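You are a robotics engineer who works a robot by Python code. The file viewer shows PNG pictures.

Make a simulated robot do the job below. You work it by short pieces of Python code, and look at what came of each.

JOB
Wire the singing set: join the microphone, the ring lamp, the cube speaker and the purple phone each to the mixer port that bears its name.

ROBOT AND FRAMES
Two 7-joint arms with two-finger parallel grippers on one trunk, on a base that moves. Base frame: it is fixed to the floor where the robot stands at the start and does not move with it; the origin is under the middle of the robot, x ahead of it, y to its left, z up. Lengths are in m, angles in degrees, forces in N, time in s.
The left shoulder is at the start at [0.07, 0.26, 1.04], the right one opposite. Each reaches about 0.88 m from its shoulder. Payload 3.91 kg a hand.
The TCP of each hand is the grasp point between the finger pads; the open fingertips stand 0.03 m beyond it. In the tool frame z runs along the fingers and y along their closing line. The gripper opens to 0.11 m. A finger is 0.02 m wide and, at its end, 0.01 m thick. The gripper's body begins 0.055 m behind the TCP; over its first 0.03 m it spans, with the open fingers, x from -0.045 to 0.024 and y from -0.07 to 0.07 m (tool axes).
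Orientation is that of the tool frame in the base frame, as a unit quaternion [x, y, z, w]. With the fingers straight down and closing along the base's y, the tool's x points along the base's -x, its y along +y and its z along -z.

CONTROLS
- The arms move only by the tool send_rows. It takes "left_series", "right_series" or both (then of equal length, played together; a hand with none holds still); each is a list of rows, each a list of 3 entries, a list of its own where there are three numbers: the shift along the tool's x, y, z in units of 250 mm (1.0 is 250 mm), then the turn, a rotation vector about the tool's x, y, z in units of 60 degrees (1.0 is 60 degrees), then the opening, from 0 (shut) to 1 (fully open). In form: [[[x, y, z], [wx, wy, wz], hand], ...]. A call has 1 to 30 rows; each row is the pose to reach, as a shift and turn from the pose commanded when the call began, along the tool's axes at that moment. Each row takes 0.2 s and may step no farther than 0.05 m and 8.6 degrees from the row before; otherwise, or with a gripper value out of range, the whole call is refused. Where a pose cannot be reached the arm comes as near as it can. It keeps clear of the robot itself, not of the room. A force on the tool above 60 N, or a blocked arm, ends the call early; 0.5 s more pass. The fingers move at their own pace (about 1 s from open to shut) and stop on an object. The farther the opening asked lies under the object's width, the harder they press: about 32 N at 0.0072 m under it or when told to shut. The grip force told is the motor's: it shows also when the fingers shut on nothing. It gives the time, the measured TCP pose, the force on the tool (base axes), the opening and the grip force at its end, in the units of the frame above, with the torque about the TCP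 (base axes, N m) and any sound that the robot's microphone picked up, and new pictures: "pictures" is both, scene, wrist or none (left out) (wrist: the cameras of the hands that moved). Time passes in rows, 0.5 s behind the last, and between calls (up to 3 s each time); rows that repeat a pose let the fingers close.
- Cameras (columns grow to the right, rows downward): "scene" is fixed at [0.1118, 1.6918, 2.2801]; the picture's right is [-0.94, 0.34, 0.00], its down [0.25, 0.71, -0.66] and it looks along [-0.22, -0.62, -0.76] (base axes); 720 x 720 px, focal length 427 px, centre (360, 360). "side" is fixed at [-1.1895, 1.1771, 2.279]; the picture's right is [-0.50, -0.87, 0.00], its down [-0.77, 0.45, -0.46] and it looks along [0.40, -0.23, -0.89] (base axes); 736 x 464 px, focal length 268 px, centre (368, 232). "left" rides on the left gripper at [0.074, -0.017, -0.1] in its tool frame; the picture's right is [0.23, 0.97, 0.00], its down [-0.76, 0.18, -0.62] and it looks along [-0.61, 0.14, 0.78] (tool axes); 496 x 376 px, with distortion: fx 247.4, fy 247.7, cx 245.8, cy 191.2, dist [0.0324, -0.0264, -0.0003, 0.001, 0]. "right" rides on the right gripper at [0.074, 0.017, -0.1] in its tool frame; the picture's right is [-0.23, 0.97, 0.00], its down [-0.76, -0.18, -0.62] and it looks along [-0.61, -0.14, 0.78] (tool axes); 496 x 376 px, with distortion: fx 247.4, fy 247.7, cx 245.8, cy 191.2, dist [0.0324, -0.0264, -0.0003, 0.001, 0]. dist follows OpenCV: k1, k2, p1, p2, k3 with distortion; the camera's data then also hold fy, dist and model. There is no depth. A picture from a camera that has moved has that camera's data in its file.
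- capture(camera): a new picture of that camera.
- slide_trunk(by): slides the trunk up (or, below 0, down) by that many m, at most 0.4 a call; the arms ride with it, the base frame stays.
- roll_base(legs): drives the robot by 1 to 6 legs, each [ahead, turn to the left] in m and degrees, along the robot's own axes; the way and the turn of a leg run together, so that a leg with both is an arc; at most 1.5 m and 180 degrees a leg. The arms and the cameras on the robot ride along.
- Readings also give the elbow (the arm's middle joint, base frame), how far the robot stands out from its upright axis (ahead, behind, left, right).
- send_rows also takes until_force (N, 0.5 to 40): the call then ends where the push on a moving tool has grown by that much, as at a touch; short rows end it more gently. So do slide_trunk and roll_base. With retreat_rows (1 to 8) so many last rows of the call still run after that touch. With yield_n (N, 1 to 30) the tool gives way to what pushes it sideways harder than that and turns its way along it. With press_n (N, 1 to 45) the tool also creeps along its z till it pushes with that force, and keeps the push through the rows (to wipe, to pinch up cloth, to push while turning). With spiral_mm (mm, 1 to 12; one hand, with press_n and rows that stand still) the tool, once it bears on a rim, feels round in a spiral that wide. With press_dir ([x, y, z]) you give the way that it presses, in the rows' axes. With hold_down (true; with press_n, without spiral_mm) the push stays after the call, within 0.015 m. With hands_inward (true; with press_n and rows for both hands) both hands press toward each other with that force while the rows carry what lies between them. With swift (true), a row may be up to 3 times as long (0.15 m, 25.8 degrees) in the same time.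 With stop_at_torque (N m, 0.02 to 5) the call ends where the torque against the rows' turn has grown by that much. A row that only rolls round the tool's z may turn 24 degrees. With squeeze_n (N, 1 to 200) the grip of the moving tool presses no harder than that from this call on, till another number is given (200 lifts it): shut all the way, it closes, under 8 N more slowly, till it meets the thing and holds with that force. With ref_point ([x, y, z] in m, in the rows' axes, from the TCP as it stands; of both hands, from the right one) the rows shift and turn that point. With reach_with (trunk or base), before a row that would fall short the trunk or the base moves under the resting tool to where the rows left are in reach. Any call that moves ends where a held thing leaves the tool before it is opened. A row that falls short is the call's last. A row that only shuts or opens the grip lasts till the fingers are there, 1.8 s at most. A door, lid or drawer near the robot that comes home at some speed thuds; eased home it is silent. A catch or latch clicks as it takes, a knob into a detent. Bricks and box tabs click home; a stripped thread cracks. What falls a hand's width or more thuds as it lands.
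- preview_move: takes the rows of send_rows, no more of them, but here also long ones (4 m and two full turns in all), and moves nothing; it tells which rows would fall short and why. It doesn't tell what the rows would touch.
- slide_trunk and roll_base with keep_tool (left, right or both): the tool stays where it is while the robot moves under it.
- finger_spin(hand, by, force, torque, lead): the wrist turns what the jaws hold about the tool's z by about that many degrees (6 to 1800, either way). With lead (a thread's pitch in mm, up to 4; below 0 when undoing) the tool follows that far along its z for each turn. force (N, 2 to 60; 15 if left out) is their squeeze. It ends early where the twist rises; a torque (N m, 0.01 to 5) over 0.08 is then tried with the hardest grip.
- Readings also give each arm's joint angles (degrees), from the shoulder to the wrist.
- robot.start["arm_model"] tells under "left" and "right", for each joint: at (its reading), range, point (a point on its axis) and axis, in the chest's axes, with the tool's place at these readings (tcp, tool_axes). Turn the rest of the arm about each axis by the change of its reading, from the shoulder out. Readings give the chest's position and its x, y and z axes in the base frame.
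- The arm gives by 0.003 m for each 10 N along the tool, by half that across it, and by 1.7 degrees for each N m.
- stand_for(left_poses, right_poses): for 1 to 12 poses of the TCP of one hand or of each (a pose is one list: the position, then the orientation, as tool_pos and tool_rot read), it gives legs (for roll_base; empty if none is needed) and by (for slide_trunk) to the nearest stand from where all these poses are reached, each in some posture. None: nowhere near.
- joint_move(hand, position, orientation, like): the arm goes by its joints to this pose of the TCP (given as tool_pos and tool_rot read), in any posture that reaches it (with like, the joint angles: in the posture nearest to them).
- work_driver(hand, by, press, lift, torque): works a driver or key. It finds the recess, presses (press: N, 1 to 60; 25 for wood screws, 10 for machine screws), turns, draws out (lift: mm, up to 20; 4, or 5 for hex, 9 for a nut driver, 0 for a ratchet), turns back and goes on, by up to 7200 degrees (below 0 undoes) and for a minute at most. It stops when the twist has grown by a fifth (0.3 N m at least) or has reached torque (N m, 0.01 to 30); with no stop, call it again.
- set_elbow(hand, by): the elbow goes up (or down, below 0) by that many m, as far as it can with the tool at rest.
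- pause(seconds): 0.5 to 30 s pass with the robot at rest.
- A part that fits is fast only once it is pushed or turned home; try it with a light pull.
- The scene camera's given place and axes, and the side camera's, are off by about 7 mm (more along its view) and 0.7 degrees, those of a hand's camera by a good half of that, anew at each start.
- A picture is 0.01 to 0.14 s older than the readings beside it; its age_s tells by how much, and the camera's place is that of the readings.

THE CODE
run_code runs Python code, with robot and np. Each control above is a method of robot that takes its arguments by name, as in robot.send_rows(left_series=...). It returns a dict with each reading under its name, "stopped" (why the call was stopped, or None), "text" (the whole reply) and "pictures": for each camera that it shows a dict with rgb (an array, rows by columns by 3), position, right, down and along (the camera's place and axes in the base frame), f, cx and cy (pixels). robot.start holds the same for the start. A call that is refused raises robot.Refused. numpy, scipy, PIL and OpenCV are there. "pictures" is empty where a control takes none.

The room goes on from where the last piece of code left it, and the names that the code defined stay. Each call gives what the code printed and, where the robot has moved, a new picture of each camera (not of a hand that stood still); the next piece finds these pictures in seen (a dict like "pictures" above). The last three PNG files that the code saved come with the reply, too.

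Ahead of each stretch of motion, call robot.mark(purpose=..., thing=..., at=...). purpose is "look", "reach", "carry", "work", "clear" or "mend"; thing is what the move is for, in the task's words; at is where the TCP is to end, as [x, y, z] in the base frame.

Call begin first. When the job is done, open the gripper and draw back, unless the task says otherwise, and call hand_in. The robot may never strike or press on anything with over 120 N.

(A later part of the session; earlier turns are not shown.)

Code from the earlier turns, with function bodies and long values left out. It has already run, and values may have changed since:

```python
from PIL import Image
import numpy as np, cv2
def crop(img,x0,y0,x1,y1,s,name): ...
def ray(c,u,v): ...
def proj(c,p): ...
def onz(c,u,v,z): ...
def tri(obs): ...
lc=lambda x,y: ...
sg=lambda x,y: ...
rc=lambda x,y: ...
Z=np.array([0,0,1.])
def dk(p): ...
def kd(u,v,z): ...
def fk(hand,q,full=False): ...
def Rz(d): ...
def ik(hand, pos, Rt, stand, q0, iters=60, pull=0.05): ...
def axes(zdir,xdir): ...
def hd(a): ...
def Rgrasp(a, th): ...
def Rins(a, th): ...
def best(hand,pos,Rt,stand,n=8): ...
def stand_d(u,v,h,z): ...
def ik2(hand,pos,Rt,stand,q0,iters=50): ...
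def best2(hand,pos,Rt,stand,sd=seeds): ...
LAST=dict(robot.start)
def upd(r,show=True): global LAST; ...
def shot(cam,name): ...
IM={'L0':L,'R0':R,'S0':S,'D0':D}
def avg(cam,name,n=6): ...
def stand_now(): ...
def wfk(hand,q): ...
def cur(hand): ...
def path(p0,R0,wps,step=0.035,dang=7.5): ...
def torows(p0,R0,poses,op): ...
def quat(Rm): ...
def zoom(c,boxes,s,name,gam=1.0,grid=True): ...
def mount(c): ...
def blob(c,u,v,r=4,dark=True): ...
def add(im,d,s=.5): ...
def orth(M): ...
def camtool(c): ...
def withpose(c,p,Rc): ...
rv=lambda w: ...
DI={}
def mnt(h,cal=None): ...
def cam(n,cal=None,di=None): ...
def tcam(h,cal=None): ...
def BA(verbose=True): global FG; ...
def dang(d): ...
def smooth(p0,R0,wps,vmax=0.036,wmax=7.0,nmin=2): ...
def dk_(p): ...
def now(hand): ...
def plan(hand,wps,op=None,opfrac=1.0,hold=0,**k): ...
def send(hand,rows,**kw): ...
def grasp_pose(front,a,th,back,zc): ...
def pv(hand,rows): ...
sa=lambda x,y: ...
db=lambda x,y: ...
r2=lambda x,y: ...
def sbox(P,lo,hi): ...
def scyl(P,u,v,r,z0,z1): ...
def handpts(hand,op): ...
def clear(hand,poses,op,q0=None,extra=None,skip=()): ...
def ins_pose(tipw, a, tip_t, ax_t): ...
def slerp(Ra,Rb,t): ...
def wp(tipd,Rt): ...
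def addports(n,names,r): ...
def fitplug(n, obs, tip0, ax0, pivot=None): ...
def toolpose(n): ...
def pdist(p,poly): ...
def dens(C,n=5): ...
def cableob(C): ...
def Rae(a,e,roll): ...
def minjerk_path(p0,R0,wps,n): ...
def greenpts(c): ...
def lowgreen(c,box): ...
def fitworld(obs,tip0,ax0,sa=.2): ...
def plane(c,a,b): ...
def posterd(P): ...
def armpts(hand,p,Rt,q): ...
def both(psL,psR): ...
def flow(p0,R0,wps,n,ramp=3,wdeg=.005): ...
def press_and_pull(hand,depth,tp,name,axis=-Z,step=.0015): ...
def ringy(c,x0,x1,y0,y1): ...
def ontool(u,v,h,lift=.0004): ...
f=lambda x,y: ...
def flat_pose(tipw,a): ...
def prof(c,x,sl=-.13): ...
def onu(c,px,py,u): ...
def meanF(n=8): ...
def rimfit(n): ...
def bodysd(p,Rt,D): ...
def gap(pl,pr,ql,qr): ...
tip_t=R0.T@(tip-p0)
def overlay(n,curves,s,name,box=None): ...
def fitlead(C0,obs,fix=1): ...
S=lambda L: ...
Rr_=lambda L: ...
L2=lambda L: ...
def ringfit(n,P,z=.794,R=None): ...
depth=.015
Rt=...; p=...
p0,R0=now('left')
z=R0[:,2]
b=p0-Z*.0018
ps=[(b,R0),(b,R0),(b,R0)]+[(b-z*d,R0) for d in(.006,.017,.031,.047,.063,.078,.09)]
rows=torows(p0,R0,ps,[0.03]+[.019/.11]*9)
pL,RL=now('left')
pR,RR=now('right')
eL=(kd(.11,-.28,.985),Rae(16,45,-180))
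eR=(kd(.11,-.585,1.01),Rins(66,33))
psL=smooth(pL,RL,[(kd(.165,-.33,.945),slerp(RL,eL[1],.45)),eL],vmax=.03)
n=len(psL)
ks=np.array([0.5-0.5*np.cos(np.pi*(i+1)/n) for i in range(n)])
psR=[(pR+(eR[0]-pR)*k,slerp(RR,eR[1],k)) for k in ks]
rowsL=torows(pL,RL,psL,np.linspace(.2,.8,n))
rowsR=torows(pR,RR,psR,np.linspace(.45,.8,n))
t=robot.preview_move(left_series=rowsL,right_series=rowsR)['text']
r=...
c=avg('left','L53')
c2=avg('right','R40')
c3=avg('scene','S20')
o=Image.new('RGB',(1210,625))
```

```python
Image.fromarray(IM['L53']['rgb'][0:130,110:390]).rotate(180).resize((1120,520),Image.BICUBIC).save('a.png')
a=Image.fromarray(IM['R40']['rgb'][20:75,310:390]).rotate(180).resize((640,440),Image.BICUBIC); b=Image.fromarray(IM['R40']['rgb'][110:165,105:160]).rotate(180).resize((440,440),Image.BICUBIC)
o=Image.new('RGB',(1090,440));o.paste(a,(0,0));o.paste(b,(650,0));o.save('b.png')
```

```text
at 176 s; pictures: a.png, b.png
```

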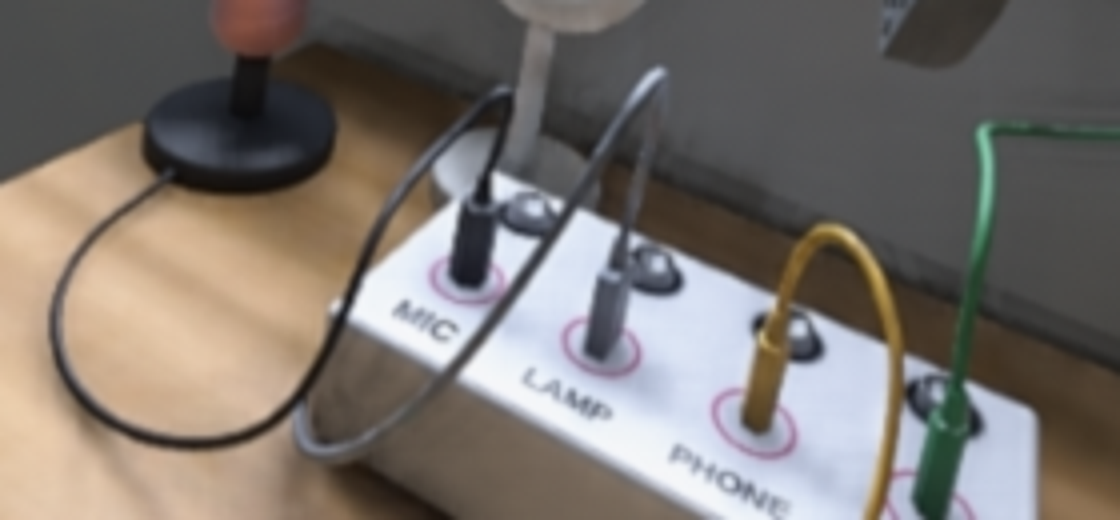

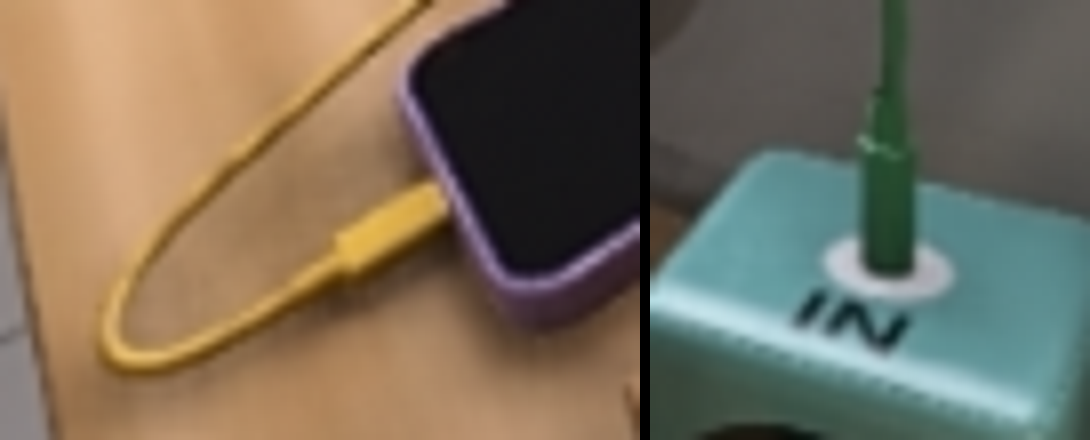

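Request:
hand_in()

```text
Handed in.
```

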